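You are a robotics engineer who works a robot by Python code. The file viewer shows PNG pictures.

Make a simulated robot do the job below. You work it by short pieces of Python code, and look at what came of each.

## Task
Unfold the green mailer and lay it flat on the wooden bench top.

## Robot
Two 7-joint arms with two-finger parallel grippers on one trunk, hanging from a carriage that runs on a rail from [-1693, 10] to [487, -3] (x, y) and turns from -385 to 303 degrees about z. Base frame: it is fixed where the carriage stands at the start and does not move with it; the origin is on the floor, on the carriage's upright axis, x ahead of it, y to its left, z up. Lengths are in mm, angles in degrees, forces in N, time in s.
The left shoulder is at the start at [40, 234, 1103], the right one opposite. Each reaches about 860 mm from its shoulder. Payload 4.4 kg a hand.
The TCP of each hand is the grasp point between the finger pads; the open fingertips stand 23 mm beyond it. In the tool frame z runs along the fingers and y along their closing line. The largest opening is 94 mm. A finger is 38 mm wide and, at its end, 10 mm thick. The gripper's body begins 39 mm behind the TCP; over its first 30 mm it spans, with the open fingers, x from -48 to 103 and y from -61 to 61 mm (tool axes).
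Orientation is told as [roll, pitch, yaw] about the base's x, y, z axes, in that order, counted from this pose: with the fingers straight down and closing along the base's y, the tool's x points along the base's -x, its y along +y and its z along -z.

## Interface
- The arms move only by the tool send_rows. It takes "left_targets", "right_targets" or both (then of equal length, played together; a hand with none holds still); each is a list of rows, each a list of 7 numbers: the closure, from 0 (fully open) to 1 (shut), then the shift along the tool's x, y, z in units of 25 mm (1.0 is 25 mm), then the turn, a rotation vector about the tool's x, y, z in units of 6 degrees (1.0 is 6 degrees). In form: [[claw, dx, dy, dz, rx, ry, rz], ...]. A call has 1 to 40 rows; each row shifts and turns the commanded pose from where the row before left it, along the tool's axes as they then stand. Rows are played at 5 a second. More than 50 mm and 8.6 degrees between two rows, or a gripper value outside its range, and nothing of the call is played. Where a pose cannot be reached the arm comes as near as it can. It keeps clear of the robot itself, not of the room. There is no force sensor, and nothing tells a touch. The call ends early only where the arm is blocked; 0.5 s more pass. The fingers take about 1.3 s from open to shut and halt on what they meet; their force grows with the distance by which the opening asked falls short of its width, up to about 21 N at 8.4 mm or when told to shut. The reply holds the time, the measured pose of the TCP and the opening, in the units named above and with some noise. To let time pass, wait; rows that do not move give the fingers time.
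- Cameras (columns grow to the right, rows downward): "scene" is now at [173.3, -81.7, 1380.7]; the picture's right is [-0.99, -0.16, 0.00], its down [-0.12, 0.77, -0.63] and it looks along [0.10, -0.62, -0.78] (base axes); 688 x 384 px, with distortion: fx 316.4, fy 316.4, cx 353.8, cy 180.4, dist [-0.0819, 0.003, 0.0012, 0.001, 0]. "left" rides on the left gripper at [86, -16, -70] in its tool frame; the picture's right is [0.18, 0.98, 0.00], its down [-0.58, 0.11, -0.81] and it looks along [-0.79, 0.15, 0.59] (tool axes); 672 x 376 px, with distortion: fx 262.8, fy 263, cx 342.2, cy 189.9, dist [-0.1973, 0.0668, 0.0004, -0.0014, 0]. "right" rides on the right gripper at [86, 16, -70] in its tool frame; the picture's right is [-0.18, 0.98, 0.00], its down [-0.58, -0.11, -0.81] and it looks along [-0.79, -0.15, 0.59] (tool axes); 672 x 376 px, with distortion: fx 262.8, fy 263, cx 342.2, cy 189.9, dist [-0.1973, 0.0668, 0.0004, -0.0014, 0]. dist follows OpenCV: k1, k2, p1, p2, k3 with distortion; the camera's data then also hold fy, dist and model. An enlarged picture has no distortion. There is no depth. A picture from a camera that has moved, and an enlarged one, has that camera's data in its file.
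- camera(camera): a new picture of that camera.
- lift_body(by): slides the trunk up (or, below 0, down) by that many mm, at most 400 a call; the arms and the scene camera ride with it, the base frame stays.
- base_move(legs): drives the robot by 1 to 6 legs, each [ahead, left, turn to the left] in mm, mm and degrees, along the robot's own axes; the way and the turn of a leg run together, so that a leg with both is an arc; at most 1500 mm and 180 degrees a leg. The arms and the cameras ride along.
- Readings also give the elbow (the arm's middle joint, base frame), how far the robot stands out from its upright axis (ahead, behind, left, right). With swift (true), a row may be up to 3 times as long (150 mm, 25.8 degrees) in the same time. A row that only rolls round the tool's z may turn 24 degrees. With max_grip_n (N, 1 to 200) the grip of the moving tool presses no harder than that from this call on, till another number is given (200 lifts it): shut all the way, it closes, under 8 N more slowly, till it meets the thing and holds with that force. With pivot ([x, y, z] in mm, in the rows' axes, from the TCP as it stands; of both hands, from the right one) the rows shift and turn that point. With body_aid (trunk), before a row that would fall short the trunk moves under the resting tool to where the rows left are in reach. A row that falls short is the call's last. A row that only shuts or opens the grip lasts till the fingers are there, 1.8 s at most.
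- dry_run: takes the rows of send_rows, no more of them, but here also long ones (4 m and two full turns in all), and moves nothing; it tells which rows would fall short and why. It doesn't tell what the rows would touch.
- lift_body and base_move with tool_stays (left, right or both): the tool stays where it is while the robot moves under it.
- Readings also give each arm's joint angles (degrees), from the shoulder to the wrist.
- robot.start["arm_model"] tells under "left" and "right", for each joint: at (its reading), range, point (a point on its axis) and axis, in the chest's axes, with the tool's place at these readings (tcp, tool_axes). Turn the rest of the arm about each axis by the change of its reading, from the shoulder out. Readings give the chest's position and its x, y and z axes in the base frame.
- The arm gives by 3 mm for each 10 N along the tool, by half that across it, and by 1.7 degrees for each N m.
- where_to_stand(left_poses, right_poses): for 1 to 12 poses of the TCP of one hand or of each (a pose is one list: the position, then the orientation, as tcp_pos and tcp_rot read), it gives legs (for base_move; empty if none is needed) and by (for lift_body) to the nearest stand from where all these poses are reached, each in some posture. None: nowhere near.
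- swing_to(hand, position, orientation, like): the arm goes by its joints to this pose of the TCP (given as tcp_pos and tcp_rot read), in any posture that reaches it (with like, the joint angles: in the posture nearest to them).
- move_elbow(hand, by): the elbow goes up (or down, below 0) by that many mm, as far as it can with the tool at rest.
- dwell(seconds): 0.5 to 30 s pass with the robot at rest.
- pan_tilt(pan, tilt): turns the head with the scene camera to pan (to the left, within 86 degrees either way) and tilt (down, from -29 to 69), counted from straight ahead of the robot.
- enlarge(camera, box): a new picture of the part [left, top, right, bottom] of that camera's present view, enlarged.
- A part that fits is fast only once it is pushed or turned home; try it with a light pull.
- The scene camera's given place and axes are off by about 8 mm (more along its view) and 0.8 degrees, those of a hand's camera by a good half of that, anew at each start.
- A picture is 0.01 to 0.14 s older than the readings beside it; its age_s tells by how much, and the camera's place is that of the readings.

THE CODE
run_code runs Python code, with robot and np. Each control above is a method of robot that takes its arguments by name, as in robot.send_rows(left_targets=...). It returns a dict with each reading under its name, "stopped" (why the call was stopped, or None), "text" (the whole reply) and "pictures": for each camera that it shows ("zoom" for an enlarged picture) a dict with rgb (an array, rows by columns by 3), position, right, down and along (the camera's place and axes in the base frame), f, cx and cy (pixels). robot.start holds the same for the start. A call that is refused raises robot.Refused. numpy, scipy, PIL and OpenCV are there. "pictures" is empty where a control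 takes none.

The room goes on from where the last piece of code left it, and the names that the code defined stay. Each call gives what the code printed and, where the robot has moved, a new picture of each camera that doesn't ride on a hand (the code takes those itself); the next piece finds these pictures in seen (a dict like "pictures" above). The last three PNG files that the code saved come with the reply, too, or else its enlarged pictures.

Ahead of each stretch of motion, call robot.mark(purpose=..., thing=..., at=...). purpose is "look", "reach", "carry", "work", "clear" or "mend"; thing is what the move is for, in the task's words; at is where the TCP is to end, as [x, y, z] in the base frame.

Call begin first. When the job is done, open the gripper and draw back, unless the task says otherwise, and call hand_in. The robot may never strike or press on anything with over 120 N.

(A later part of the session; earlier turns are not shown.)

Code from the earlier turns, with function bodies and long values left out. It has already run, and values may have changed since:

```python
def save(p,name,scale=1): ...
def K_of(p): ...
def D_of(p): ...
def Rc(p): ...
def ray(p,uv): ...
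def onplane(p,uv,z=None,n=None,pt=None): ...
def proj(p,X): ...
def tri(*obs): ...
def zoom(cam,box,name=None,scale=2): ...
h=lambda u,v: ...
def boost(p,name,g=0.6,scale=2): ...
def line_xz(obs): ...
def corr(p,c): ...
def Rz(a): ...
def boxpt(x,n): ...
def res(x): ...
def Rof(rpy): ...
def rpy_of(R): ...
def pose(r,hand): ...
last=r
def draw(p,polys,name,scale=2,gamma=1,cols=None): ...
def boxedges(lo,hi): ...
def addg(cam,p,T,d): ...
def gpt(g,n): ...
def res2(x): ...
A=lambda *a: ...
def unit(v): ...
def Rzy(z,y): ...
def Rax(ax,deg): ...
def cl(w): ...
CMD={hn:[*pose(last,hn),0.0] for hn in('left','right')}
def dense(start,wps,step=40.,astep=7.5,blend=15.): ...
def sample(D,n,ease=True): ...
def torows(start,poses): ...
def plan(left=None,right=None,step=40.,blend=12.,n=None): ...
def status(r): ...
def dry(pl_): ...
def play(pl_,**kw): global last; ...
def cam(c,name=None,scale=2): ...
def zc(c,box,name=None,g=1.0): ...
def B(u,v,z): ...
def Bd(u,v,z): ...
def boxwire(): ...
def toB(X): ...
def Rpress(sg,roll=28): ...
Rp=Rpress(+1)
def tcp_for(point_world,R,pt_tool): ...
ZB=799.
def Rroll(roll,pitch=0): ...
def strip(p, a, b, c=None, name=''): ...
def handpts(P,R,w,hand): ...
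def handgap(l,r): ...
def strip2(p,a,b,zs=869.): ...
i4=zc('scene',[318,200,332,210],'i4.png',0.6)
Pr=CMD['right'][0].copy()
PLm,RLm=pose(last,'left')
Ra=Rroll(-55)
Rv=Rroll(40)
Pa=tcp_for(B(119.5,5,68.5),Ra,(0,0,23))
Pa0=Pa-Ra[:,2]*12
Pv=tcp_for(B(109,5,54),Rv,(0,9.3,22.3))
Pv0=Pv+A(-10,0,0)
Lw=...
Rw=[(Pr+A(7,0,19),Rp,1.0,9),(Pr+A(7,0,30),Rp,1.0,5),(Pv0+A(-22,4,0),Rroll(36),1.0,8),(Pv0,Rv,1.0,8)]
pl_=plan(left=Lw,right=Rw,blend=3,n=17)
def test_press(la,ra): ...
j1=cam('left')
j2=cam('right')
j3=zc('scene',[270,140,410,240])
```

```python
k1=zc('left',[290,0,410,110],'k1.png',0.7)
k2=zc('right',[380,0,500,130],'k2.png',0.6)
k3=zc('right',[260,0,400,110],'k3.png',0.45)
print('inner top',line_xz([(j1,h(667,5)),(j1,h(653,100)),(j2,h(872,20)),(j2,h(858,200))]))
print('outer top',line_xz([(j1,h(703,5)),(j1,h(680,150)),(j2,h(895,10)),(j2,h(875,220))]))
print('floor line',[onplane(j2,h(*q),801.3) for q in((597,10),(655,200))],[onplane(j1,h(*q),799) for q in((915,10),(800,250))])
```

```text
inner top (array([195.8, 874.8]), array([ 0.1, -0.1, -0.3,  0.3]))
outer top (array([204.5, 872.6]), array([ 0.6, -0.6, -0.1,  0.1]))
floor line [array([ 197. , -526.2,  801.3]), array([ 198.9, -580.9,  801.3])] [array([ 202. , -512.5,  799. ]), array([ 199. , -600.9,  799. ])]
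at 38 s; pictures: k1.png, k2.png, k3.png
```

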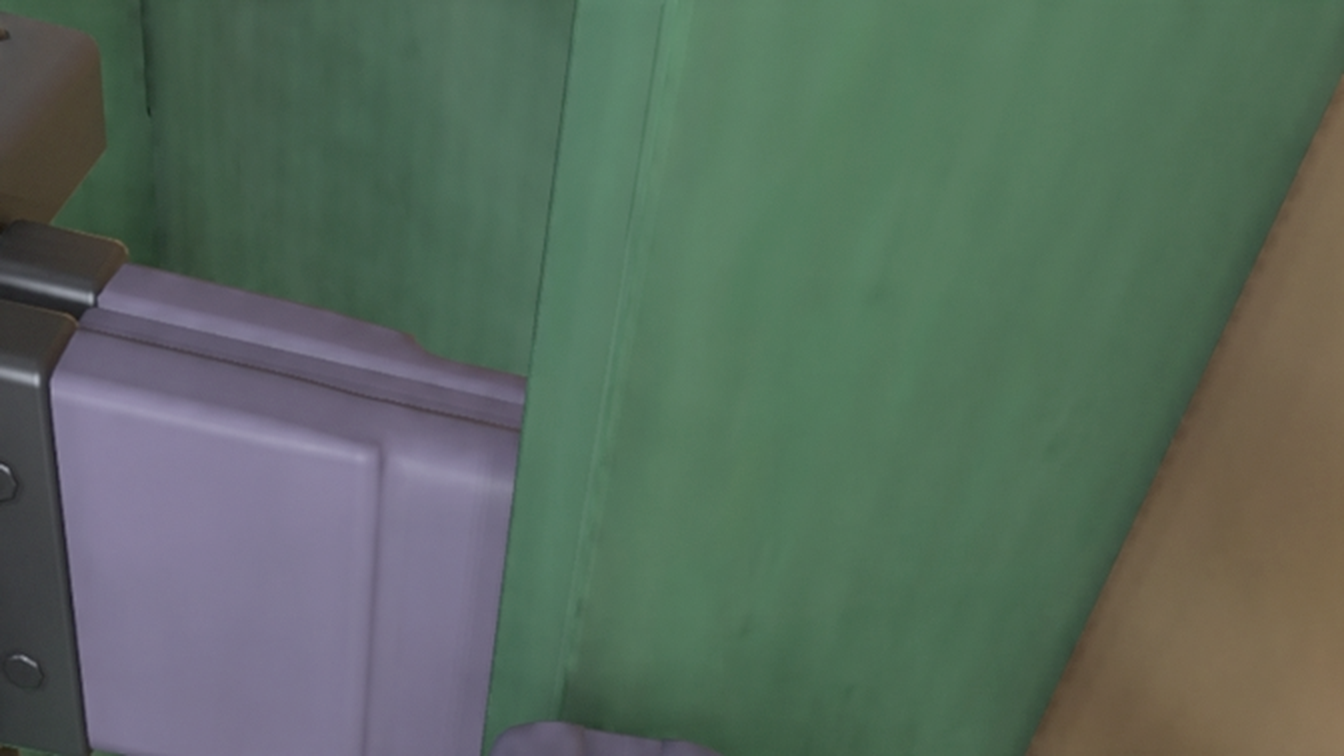

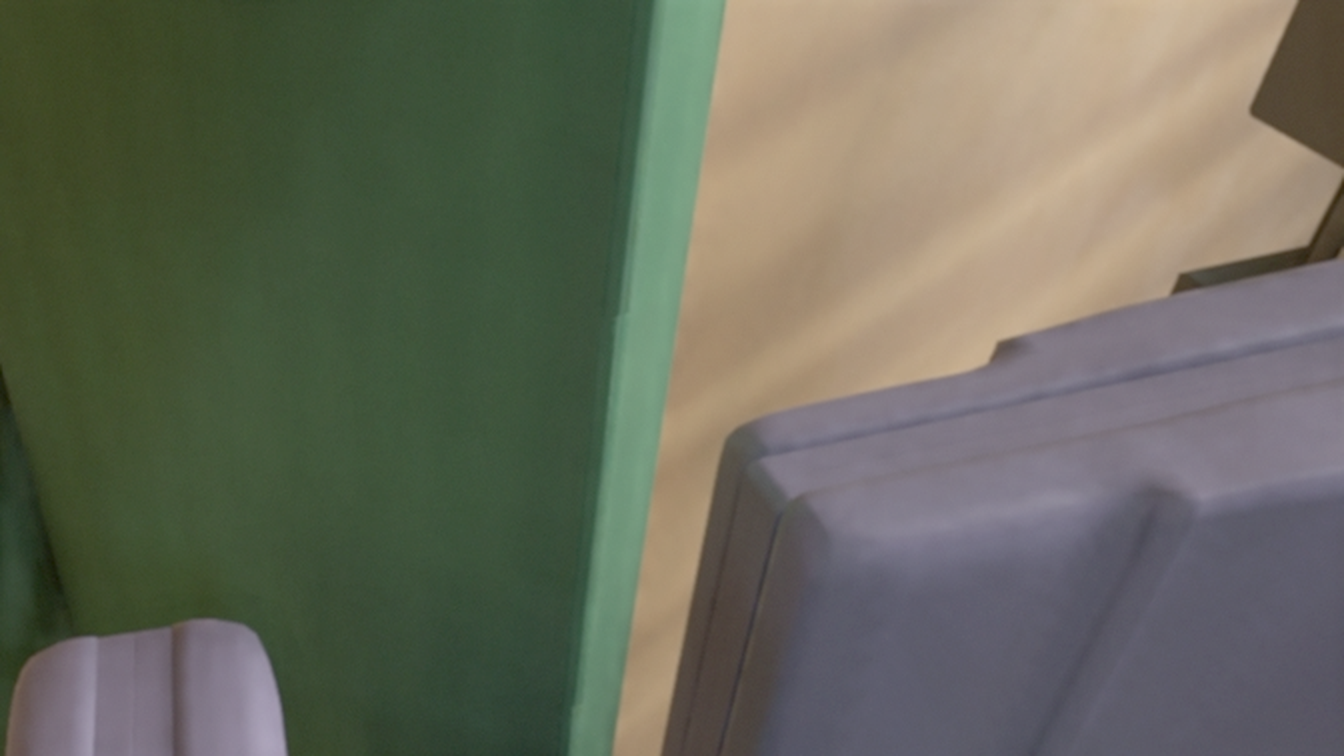

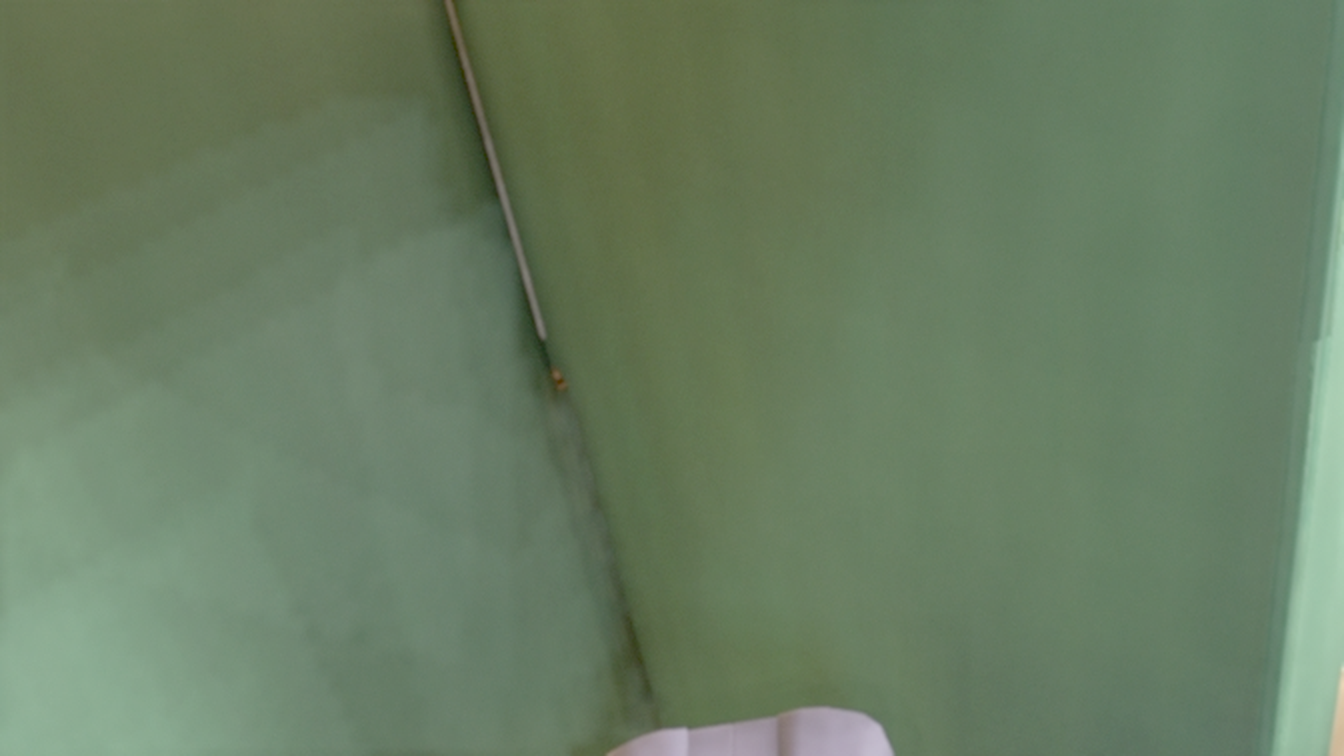

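```python
def vsqueeze(sg,x_out,z_top,x_in,y,N=55.,slide=8.,depth=18.):
    """sg=+1: left wall (left hand is the stop, right hand drags)"""
    Ra=Rroll(-55*sg); Rv=Rroll(40*sg)
    Pa=tcp_for(A(x_out,y,z_top-1.5),Ra,(0,0,23)); Pv=tcp_for(A(x_in,y,z_top-depth),Rv,(0,9.3*sg,22.3))
    oa=A(-17*sg,0,-12.9)*N/55; ov=A(9.7*sg,0,5.7)*N/55
    an,dr=('left','right') if sg>0 else ('right','left')
    a0_,v0=CMD[an][0],CMD[dr][0]
    Aa=[(a0_+(Pa-a0_)*f,Ra,1.0) for f in(.4,.8)]+[(Pa+oa*f,Ra,1.0) for f in(.05,.25,.45,.65,.85,1,1,1,1,1)]
    Vv=[(v0+(Pv-v0)*f,Rv,1.0) for f in(.4,.8)]+[(Pv+ov*f+A(0,0,slide*g),Rv,1.0) for f,g in((.05,0),(.25,0),(.45,0),(.65,0),(.85,0),(1,.1),(1,.3),(1,.55),(1,.8),(1,1))]
    return {an:Aa,dr:Vv},Pa,Pv
pl_,Pa,Pv=vsqueeze(+1,204.5,872.6,195.5,-571)
pl_['left']=[(p+A(0,-1.5,0),R,c) for p,R,c in pl_['left']]; pl_['right']=[(p+A(0,1.5,0),R,c) for p,R,c in pl_['right']]
robot.mark(purpose='work',thing='green mailer, left inner wall',at=(Pv+A(0,0,8)).tolist())
play(pl_)
print(Pa,Pv)
m1=zc('right',[260,0,520,190],'m1.png',0.5)
m2=zc('right',[260,0,400,110],'m2.png',0.45)
m3=zc('scene',[300,160,370,215],'m3.png',0.6)
```

```text
left [ 219.2 -574.   884.6] rpy [-55.1  -0.1 -89.8] open 0.1 err [12.9 -1.5 13.2] 0.2 deg elbow [546.3, -309.2, 980.1] q [63.1, 43.9, -69.0, 88.5, 117.4, -57.7, 27.8]
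right [ 172.2 -573.7  868.6] rpy [ 37.5  -0.2 -90.7] open 0.1 err [-11.5  -4.2 -10.8] 2.6 deg elbow [-188.9, -382.5, 947.9] q [63.9, 8.0, -65.8, 75.7, -101.0, 69.0, -122.8]
t 40.3 stopped None chest [74.8, 0.1, 1102.7]
[ 223.3 -571.   884.3] [ 174.  -571.   865.7]
at 40 s; pictures: scene, m1.png, m2.png, m3.png
```

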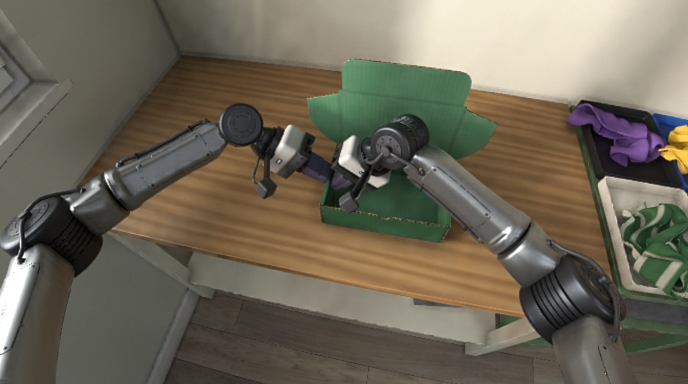

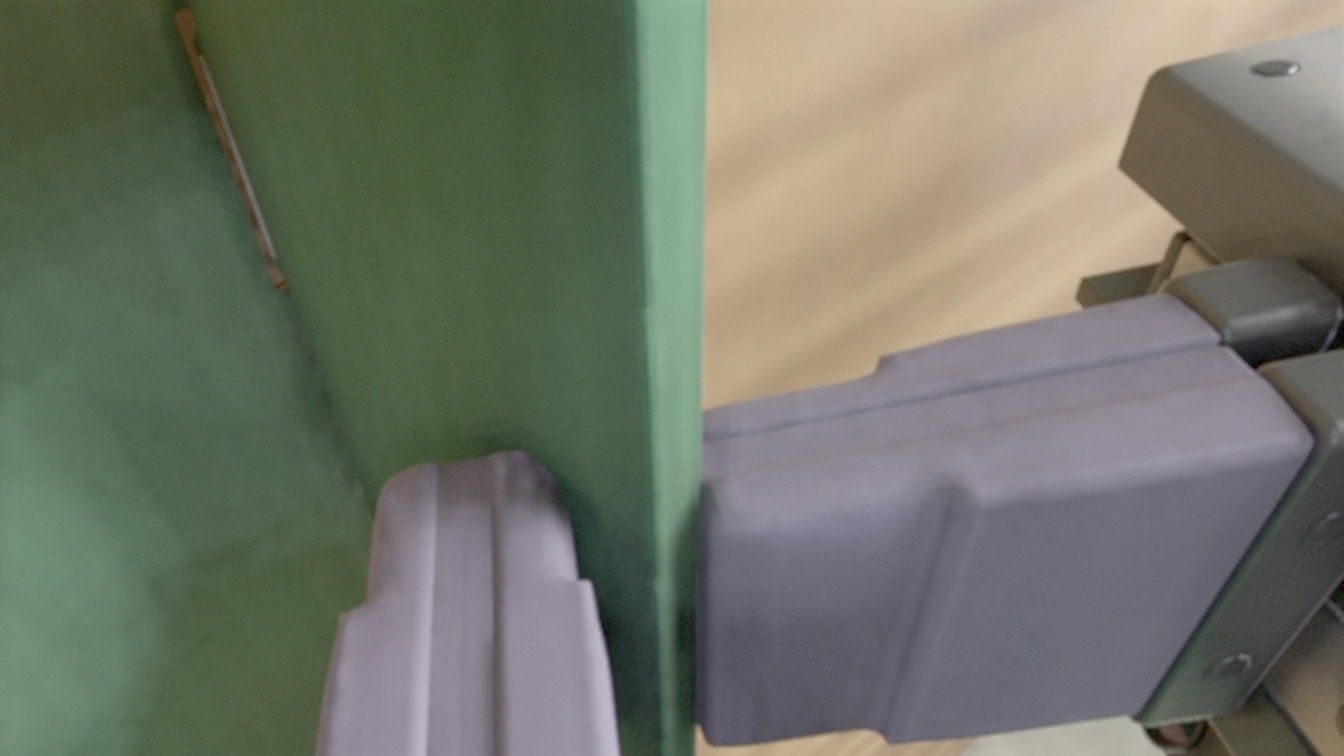

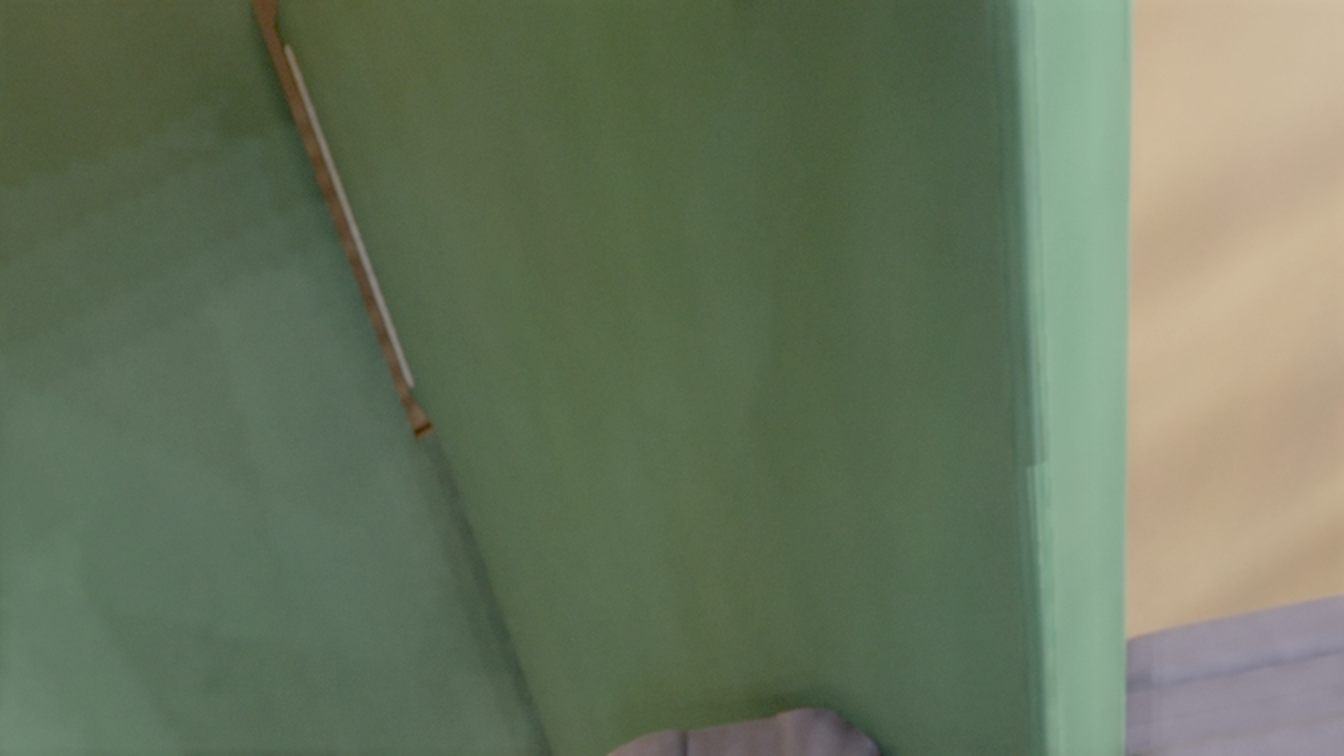

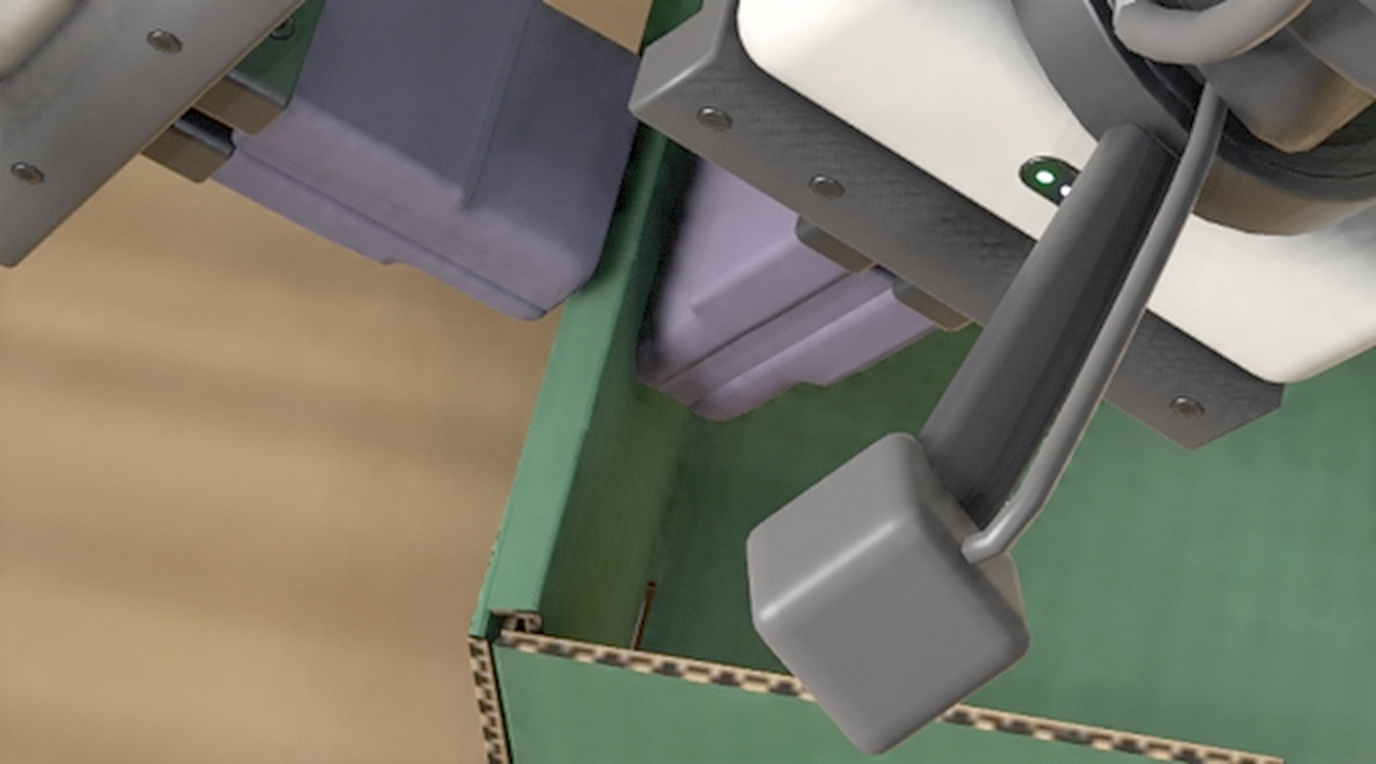

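```python
n1=zc('scene',[314,197,334,211],'n1.png',0.6)
n2=zc('right',[270,0,330,70],'n2.png',0.45)
n3=zc('left',[300,0,420,110],'n3.png',0.6)
```

```text
at 40 s; pictures: n1.png, n2.png, n3.png
```

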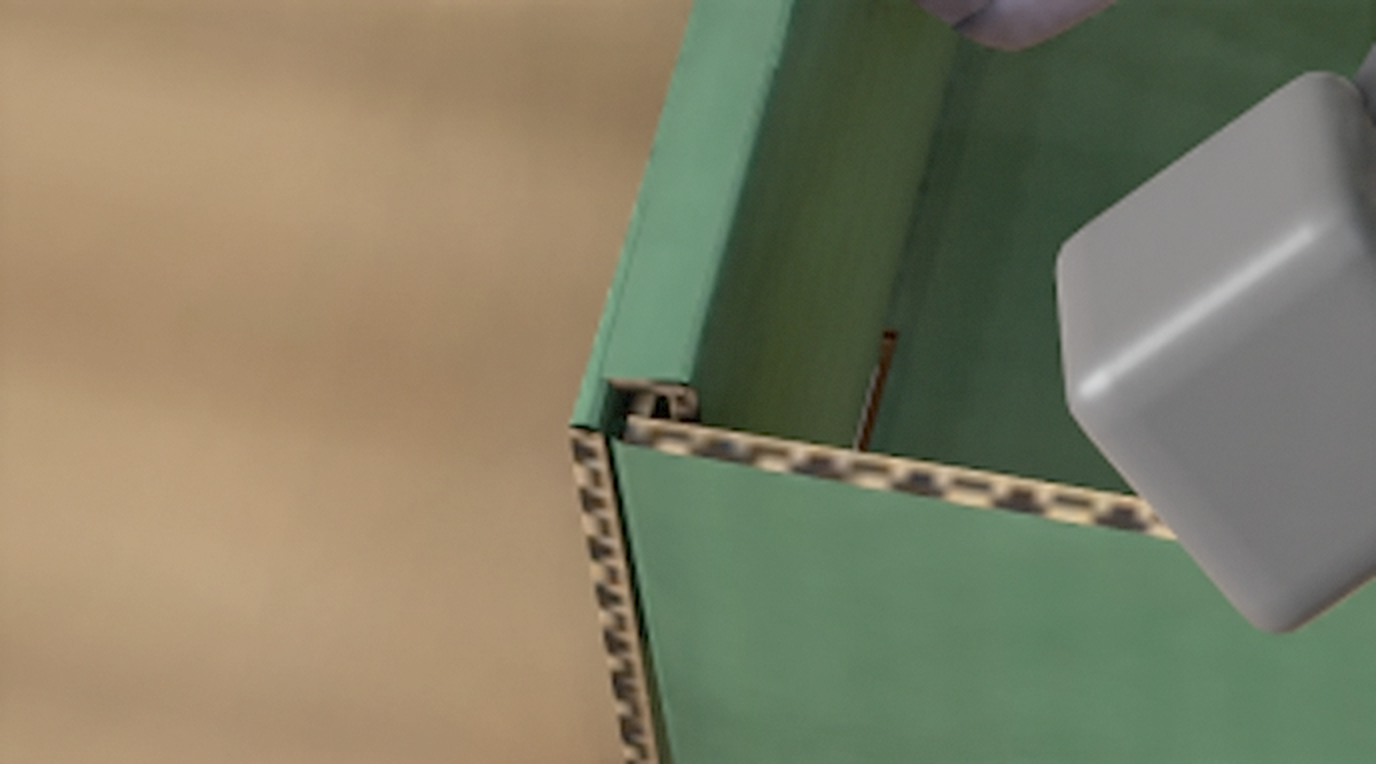

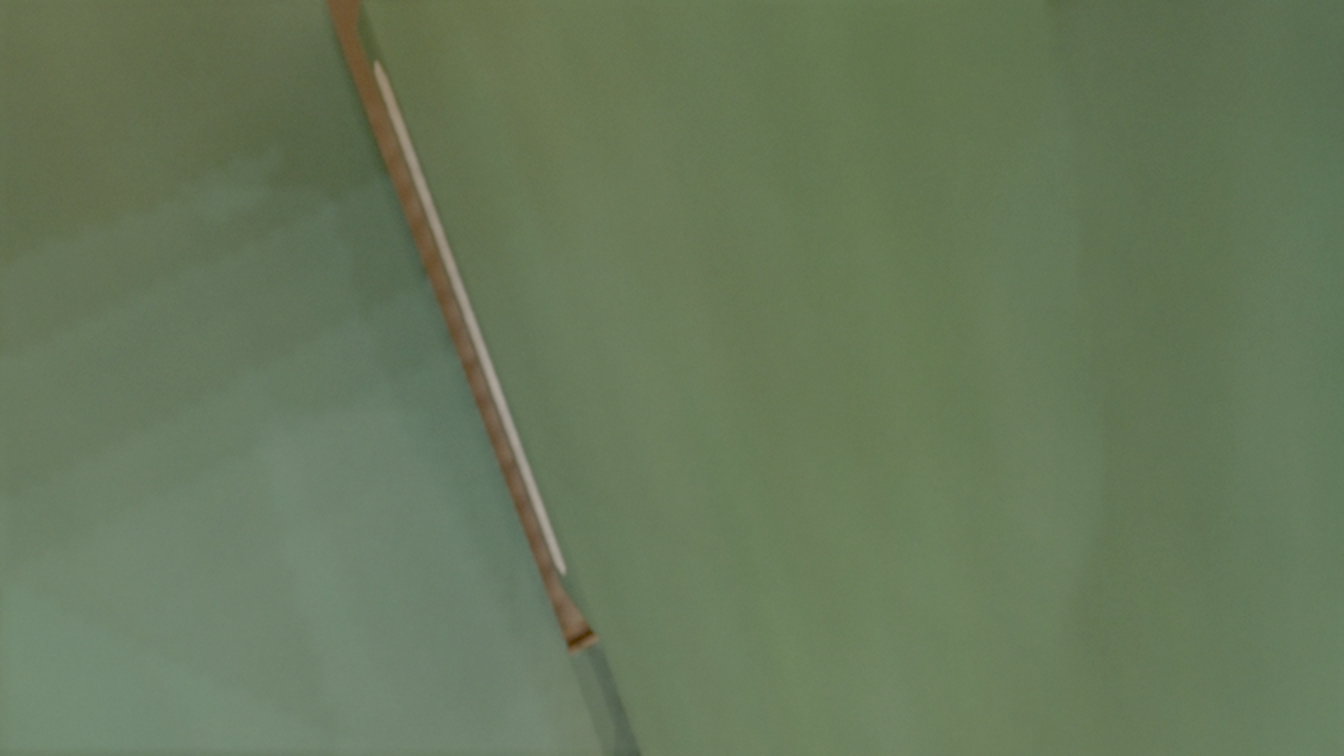

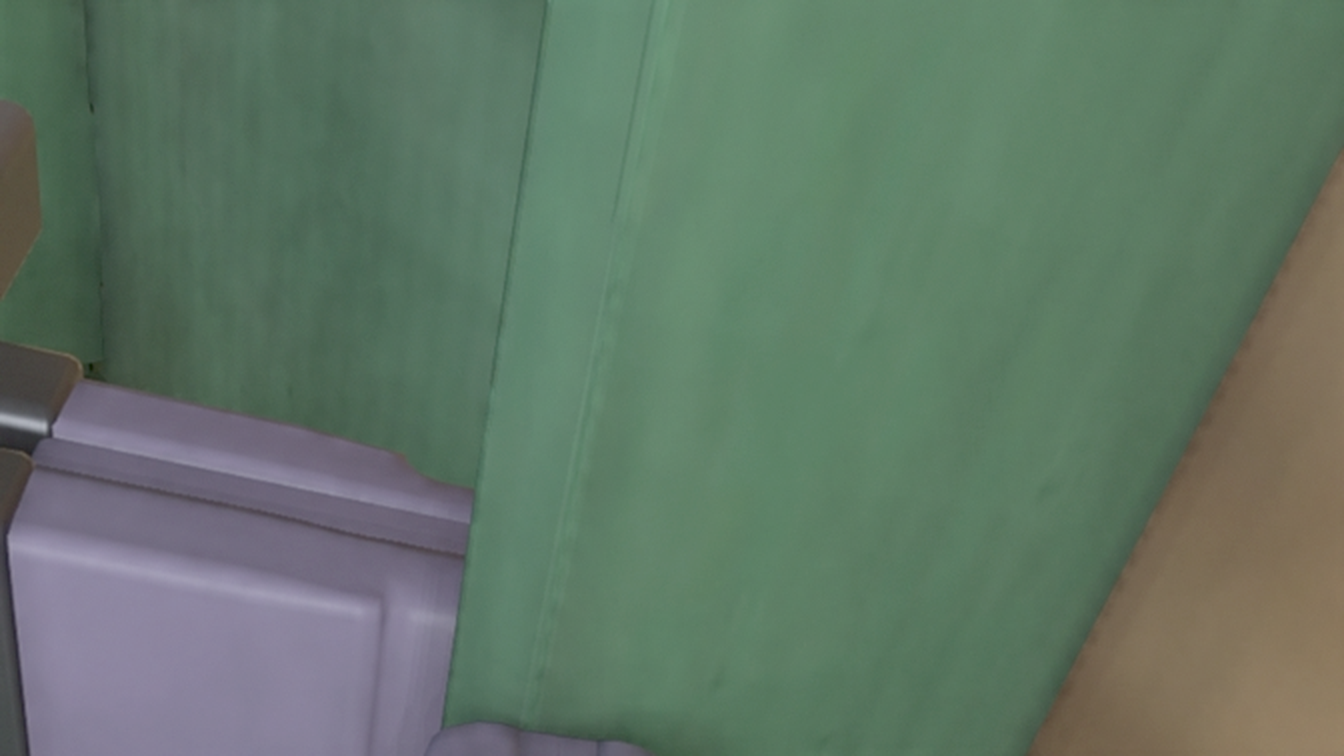

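```python
print([ (lambda Q0,Q:(np.degrees(np.arctan2((Q0-Q)[2],-(Q0-Q)[0])).round(1),np.linalg.norm(Q0-Q).round(1)))(onplane(p,h(*a),n=[0,1,0],pt=[0,-507,0]),onplane(p,h(*b),n=[0,1,0],pt=[0,-507,0])) for p,a,b in((i4,(578,396),(497,388)),(n1,(682,382),(607,379)))])
Pl=CMD['left'][0].copy(); Pr=CMD['right'][0].copy()
fs=(.15,.35,.55,.75,.9,1)
play({'left':[(Pl+A(-2.5,0,-1)*f,Ra,1.0) for f in fs],'right':[(Pr+A(2,0,7)*f,Rv,1.0) for f in fs]})
o1=zc('scene',[314,197,334,211],'o1.png',0.6)
o2=zc('right',[270,0,330,70],'o2.png',0.45)
o3=zc('right',[260,0,520,190],'o3.png',0.5)
```

```text
[(np.float64(8.3), np.float64(6.6)), (np.float64(14.4), np.float64(6.2))]
left [ 219.  -574.2  884.3] rpy [-55.1  -0.1 -89.8] open 0.1 err [15.2 -1.7 13.9] 0.2 deg elbow [545.9, -311.1, 979.6] q [63.1, 43.9, -68.9, 88.3, 117.4, -57.7, 27.8]
right [ 172.3 -572.8  874.8] rpy [ 37.2   0.  -90.6] open 0.1 err [-13.4  -3.3 -11.6] 2.9 deg elbow [-184.4, -380.0, 949.4] q [64.0, 7.6, -64.8, 75.7, -101.6, 70.4, -122.4]
t 41.8 stopped None chest [74.7, 0.3, 1102.8]
at 42 s; pictures: scene, o1.png, o2.png, o3.png
```

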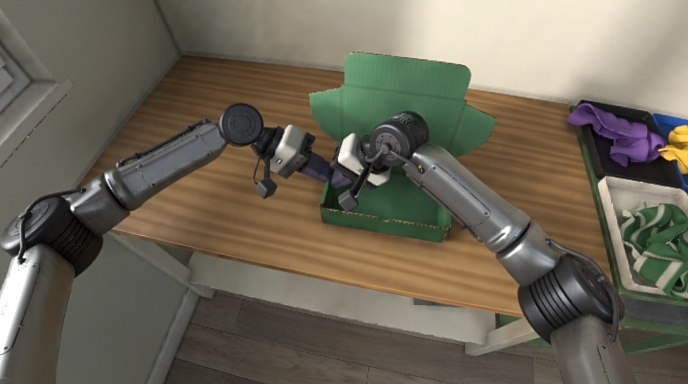

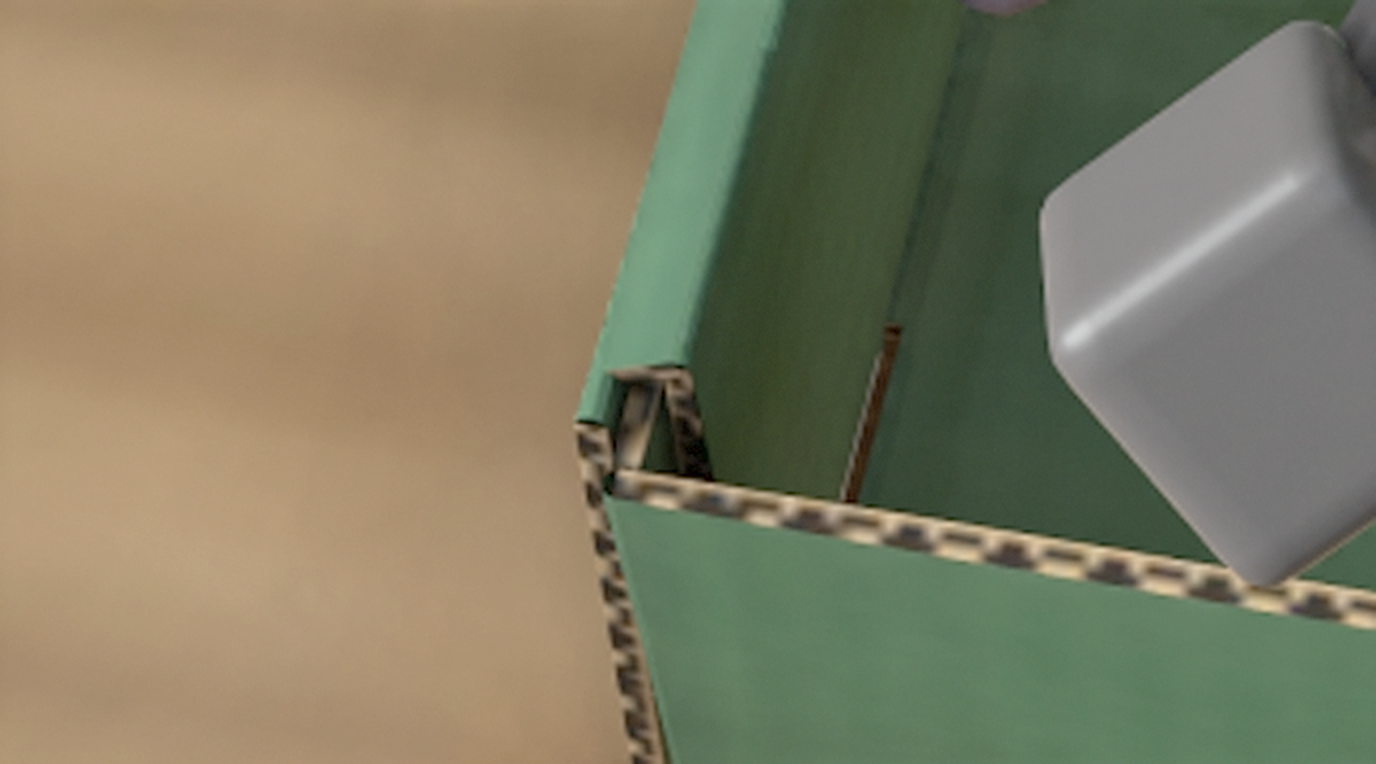

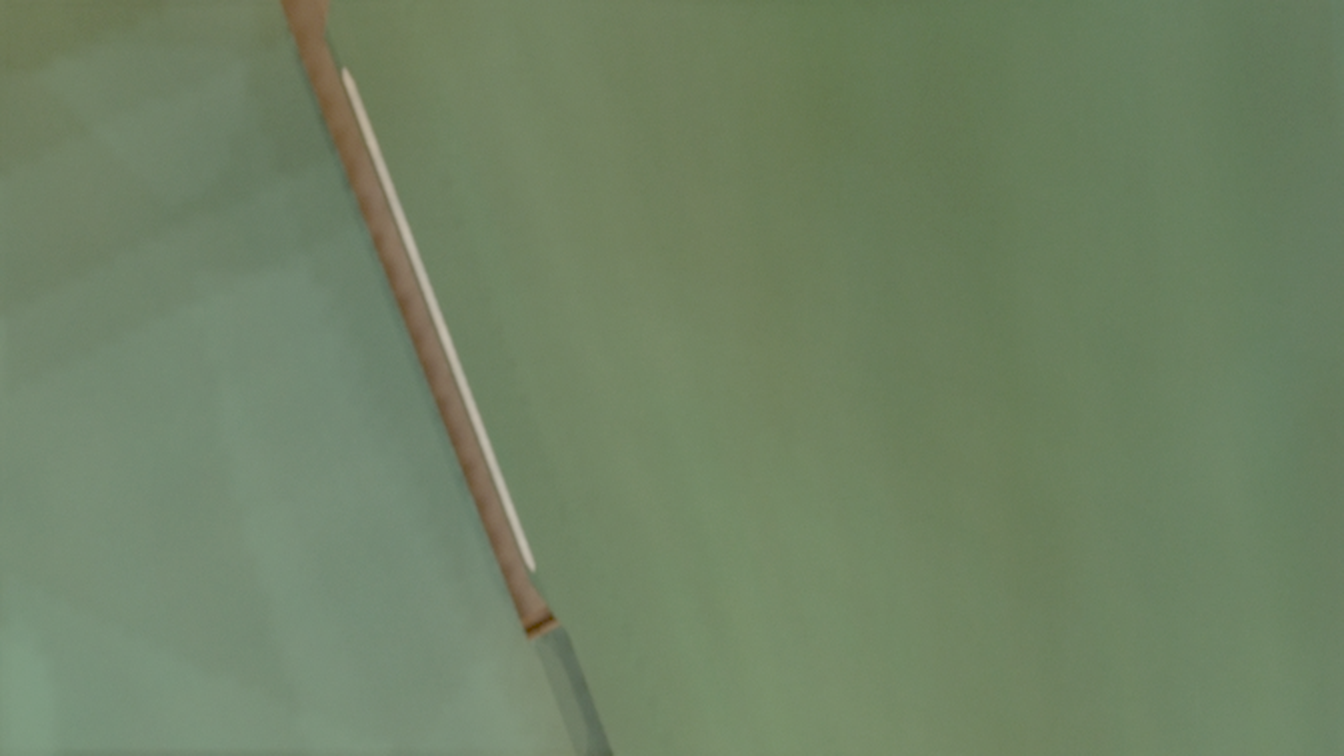

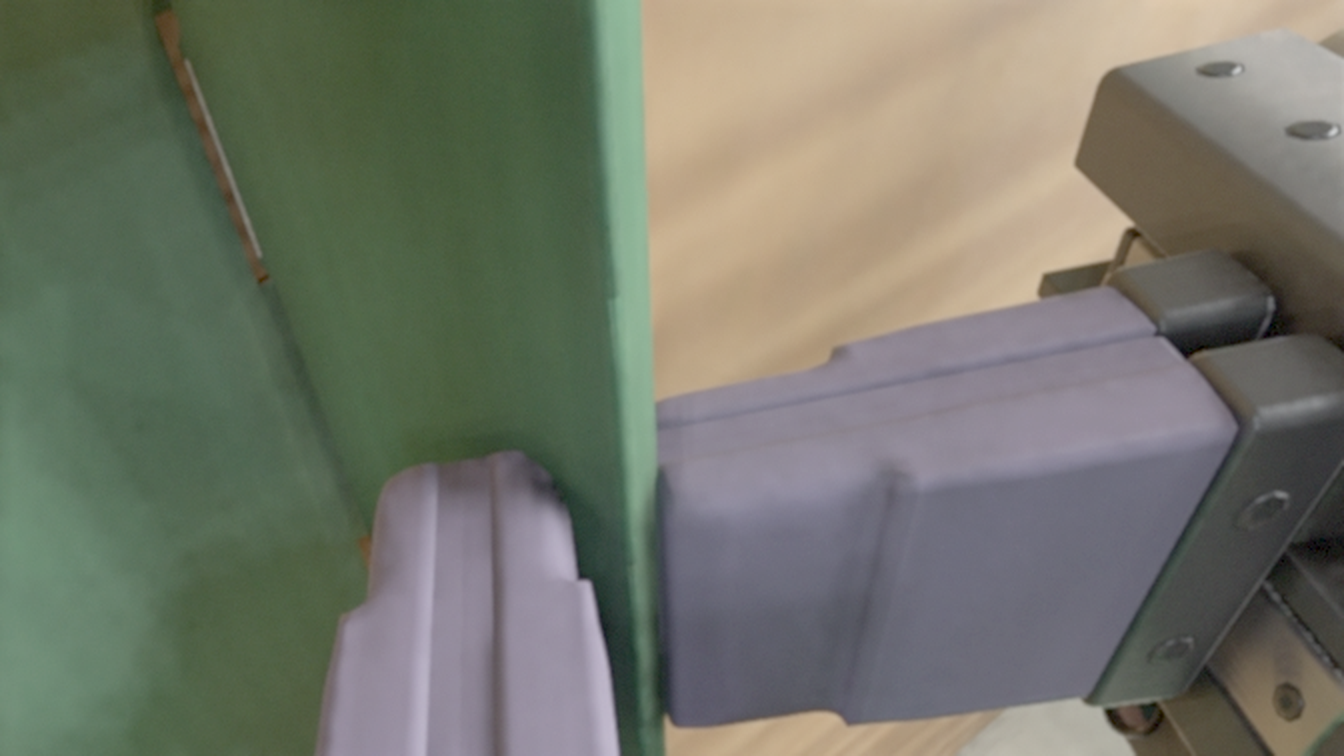

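```python
Pl=CMD['left'][0].copy(); Pr=CMD['right'][0].copy(); PLm,_=pose(last,'left'); PRm,_=pose(last,'right')
Le=PLm+A(3,1,2.5); Re=PRm+A(-1,2,2)
L=[(Pl+(Le-Pl)*f,Ra,1.0) for f in(.2,.45,.7,.9,1,1,1)]
Rr=[(Pr+(Re-Pr)*f,Rv,1.0) for f in(.2,.5,.8,1)]+[(Re+A(-d,0,d*.2),Rv,1.0) for d in(8,20,28)]
robot.mark(purpose='clear',thing='green mailer, left inner wall',at=Rr[-1][0].tolist())
play({'left':L,'right':Rr})
p1=zc('scene',[290,140,470,250],'p1.png',0.7)
p2=cam('right'); boost(p2,'p2.png',0.6)
```

```text
left [ 221.4 -571.8  887. ] rpy [-54.8   0.2 -90.1] open 0.1 err [-0.6  1.4  0.2] 0.3 deg elbow [548.2, -309.7, 984.9] q [63.3, 44.5, -68.7, 88.9, 117.4, -58.4, 28.2]
right [ 142.5 -571.4  884.7] rpy [ 40.   -0.4 -90. ] open 0.1 err [-0.8 -0.6  2.3] 0.4 deg elbow [-216.0, -376.2, 945.9] q [63.0, 12.2, -62.9, 80.3, -99.1, 70.1, -124.0]
t 43.6 stopped None chest [74.6, 0.5, 1102.8]
at 44 s; pictures: scene, p1.png, p2.png
```

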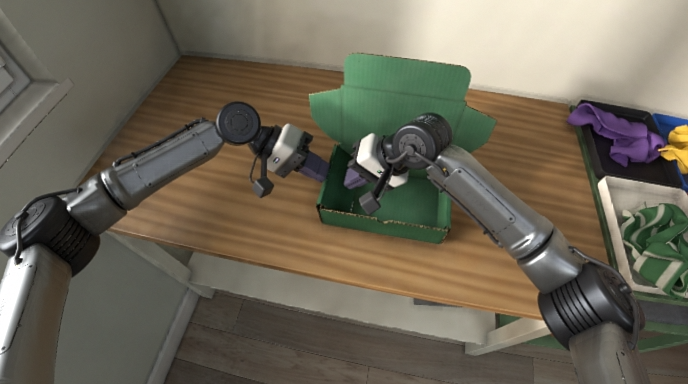

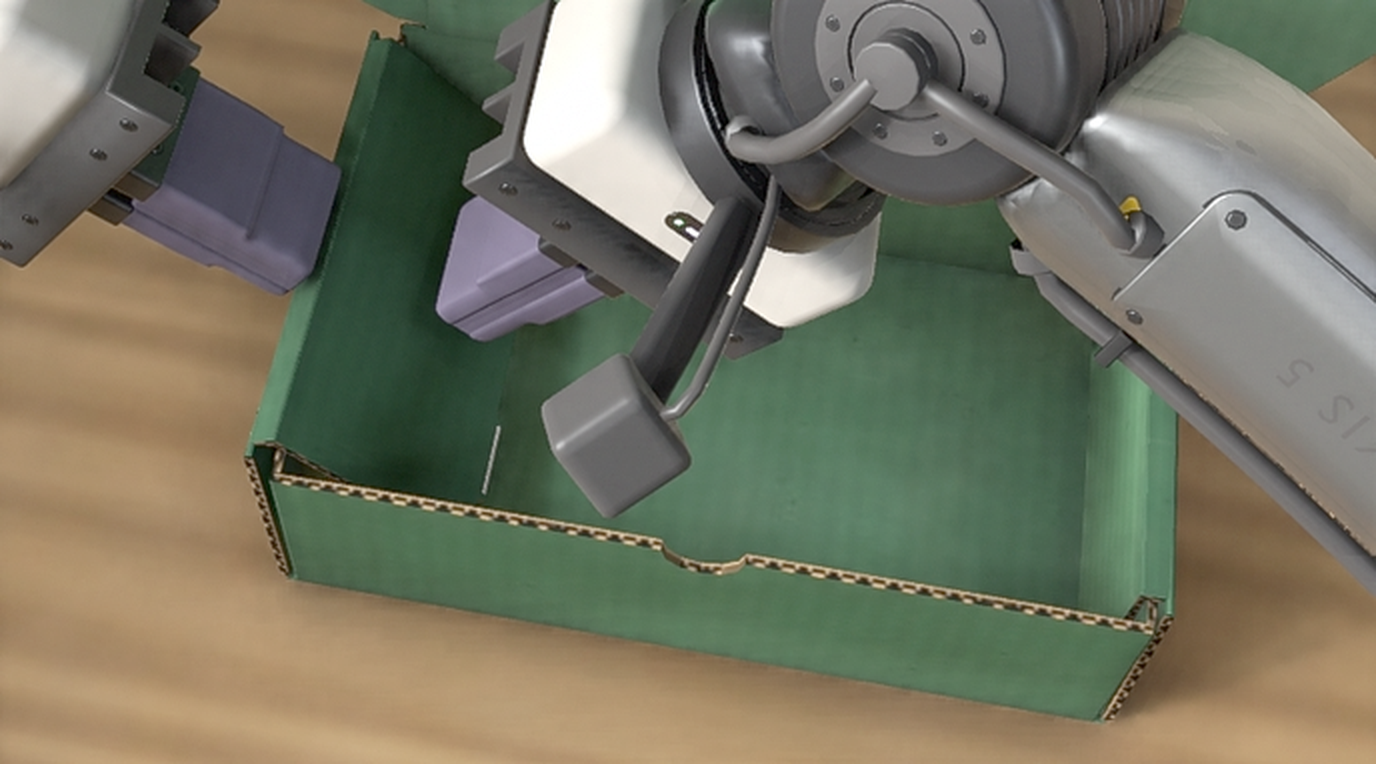

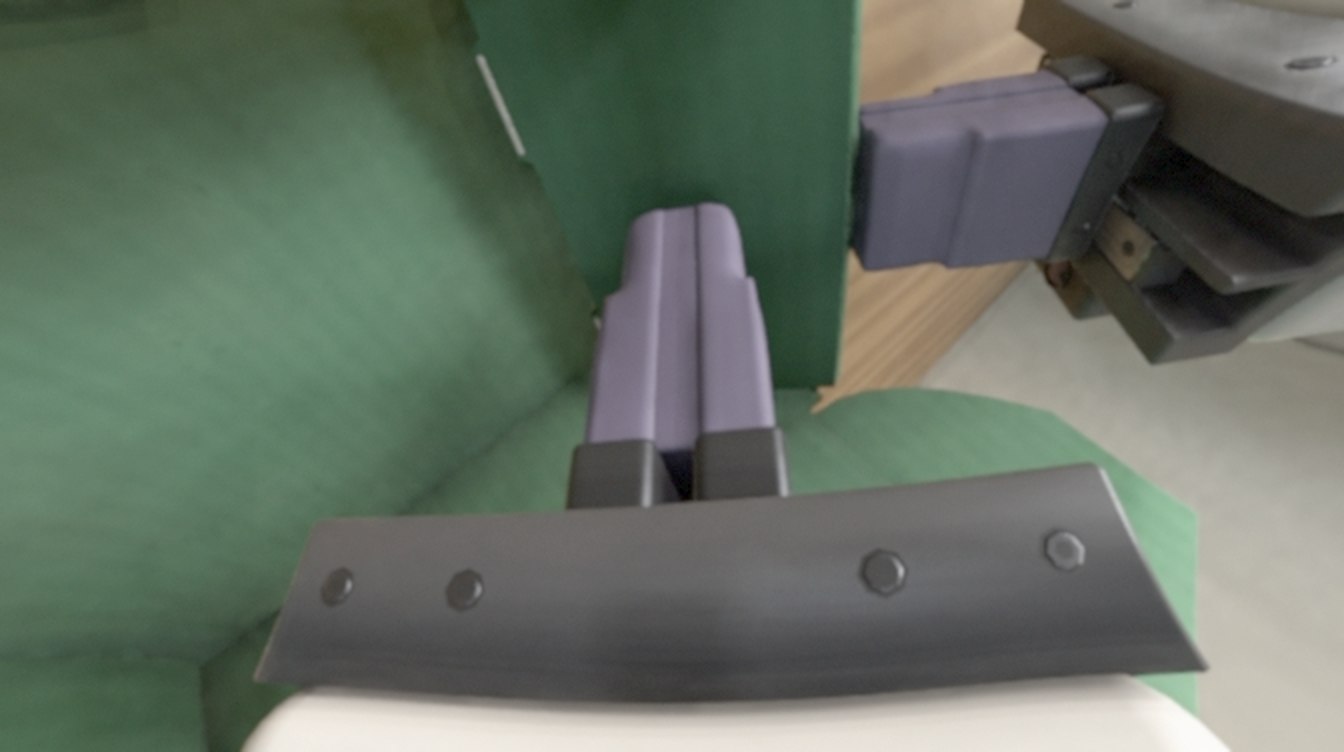

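```python
for a,b in(((485,493),(480,57)),((498,427),(522,153))): X,e=tri((p1,h(*a)),(p2,h(*b))); print('tab',X,toB(X),e)
p3=cam('left'); boost(p3,'p3.png',0.6)
print('FLb',onplane(p1,h(289,580),ZB+1),'FRb',onplane(p1,h(1106,722),ZB+1),'front top',onplane(p1,h(280,482),868),onplane(p1,h(1150,630),868))
print('outer top L',onplane(p1,h(246,457),872),onplane(p1,h(372,32),872),'R',onplane(p1,h(1172,617),872))
p4=zc('scene',[305,190,365,225],'p4.png',0.6)
p5=zc('scene',[410,205,470,245],'p5.png',0.6)
```

```text
tab [ 145.7 -524.2  828.2] [60.7 51.8 29.2] [0.6, 0.6]
tab [ 145.9 -545.9  828.6] [60.9 30.1 29.6] [0.4, 0.4]
FLb [ 199.  -499.5  800. ] FRb [ -36.7 -500.6  800. ] front top [ 194.3 -495.6  868. ] [ -32.8 -496.3  868. ]
outer top L [ 204.2 -499.1  872. ] [ 204.7 -648.8  872. ] R [ -37.3 -498.9  872. ]
at 44 s; pictures: p3.png, p4.png, p5.png
```

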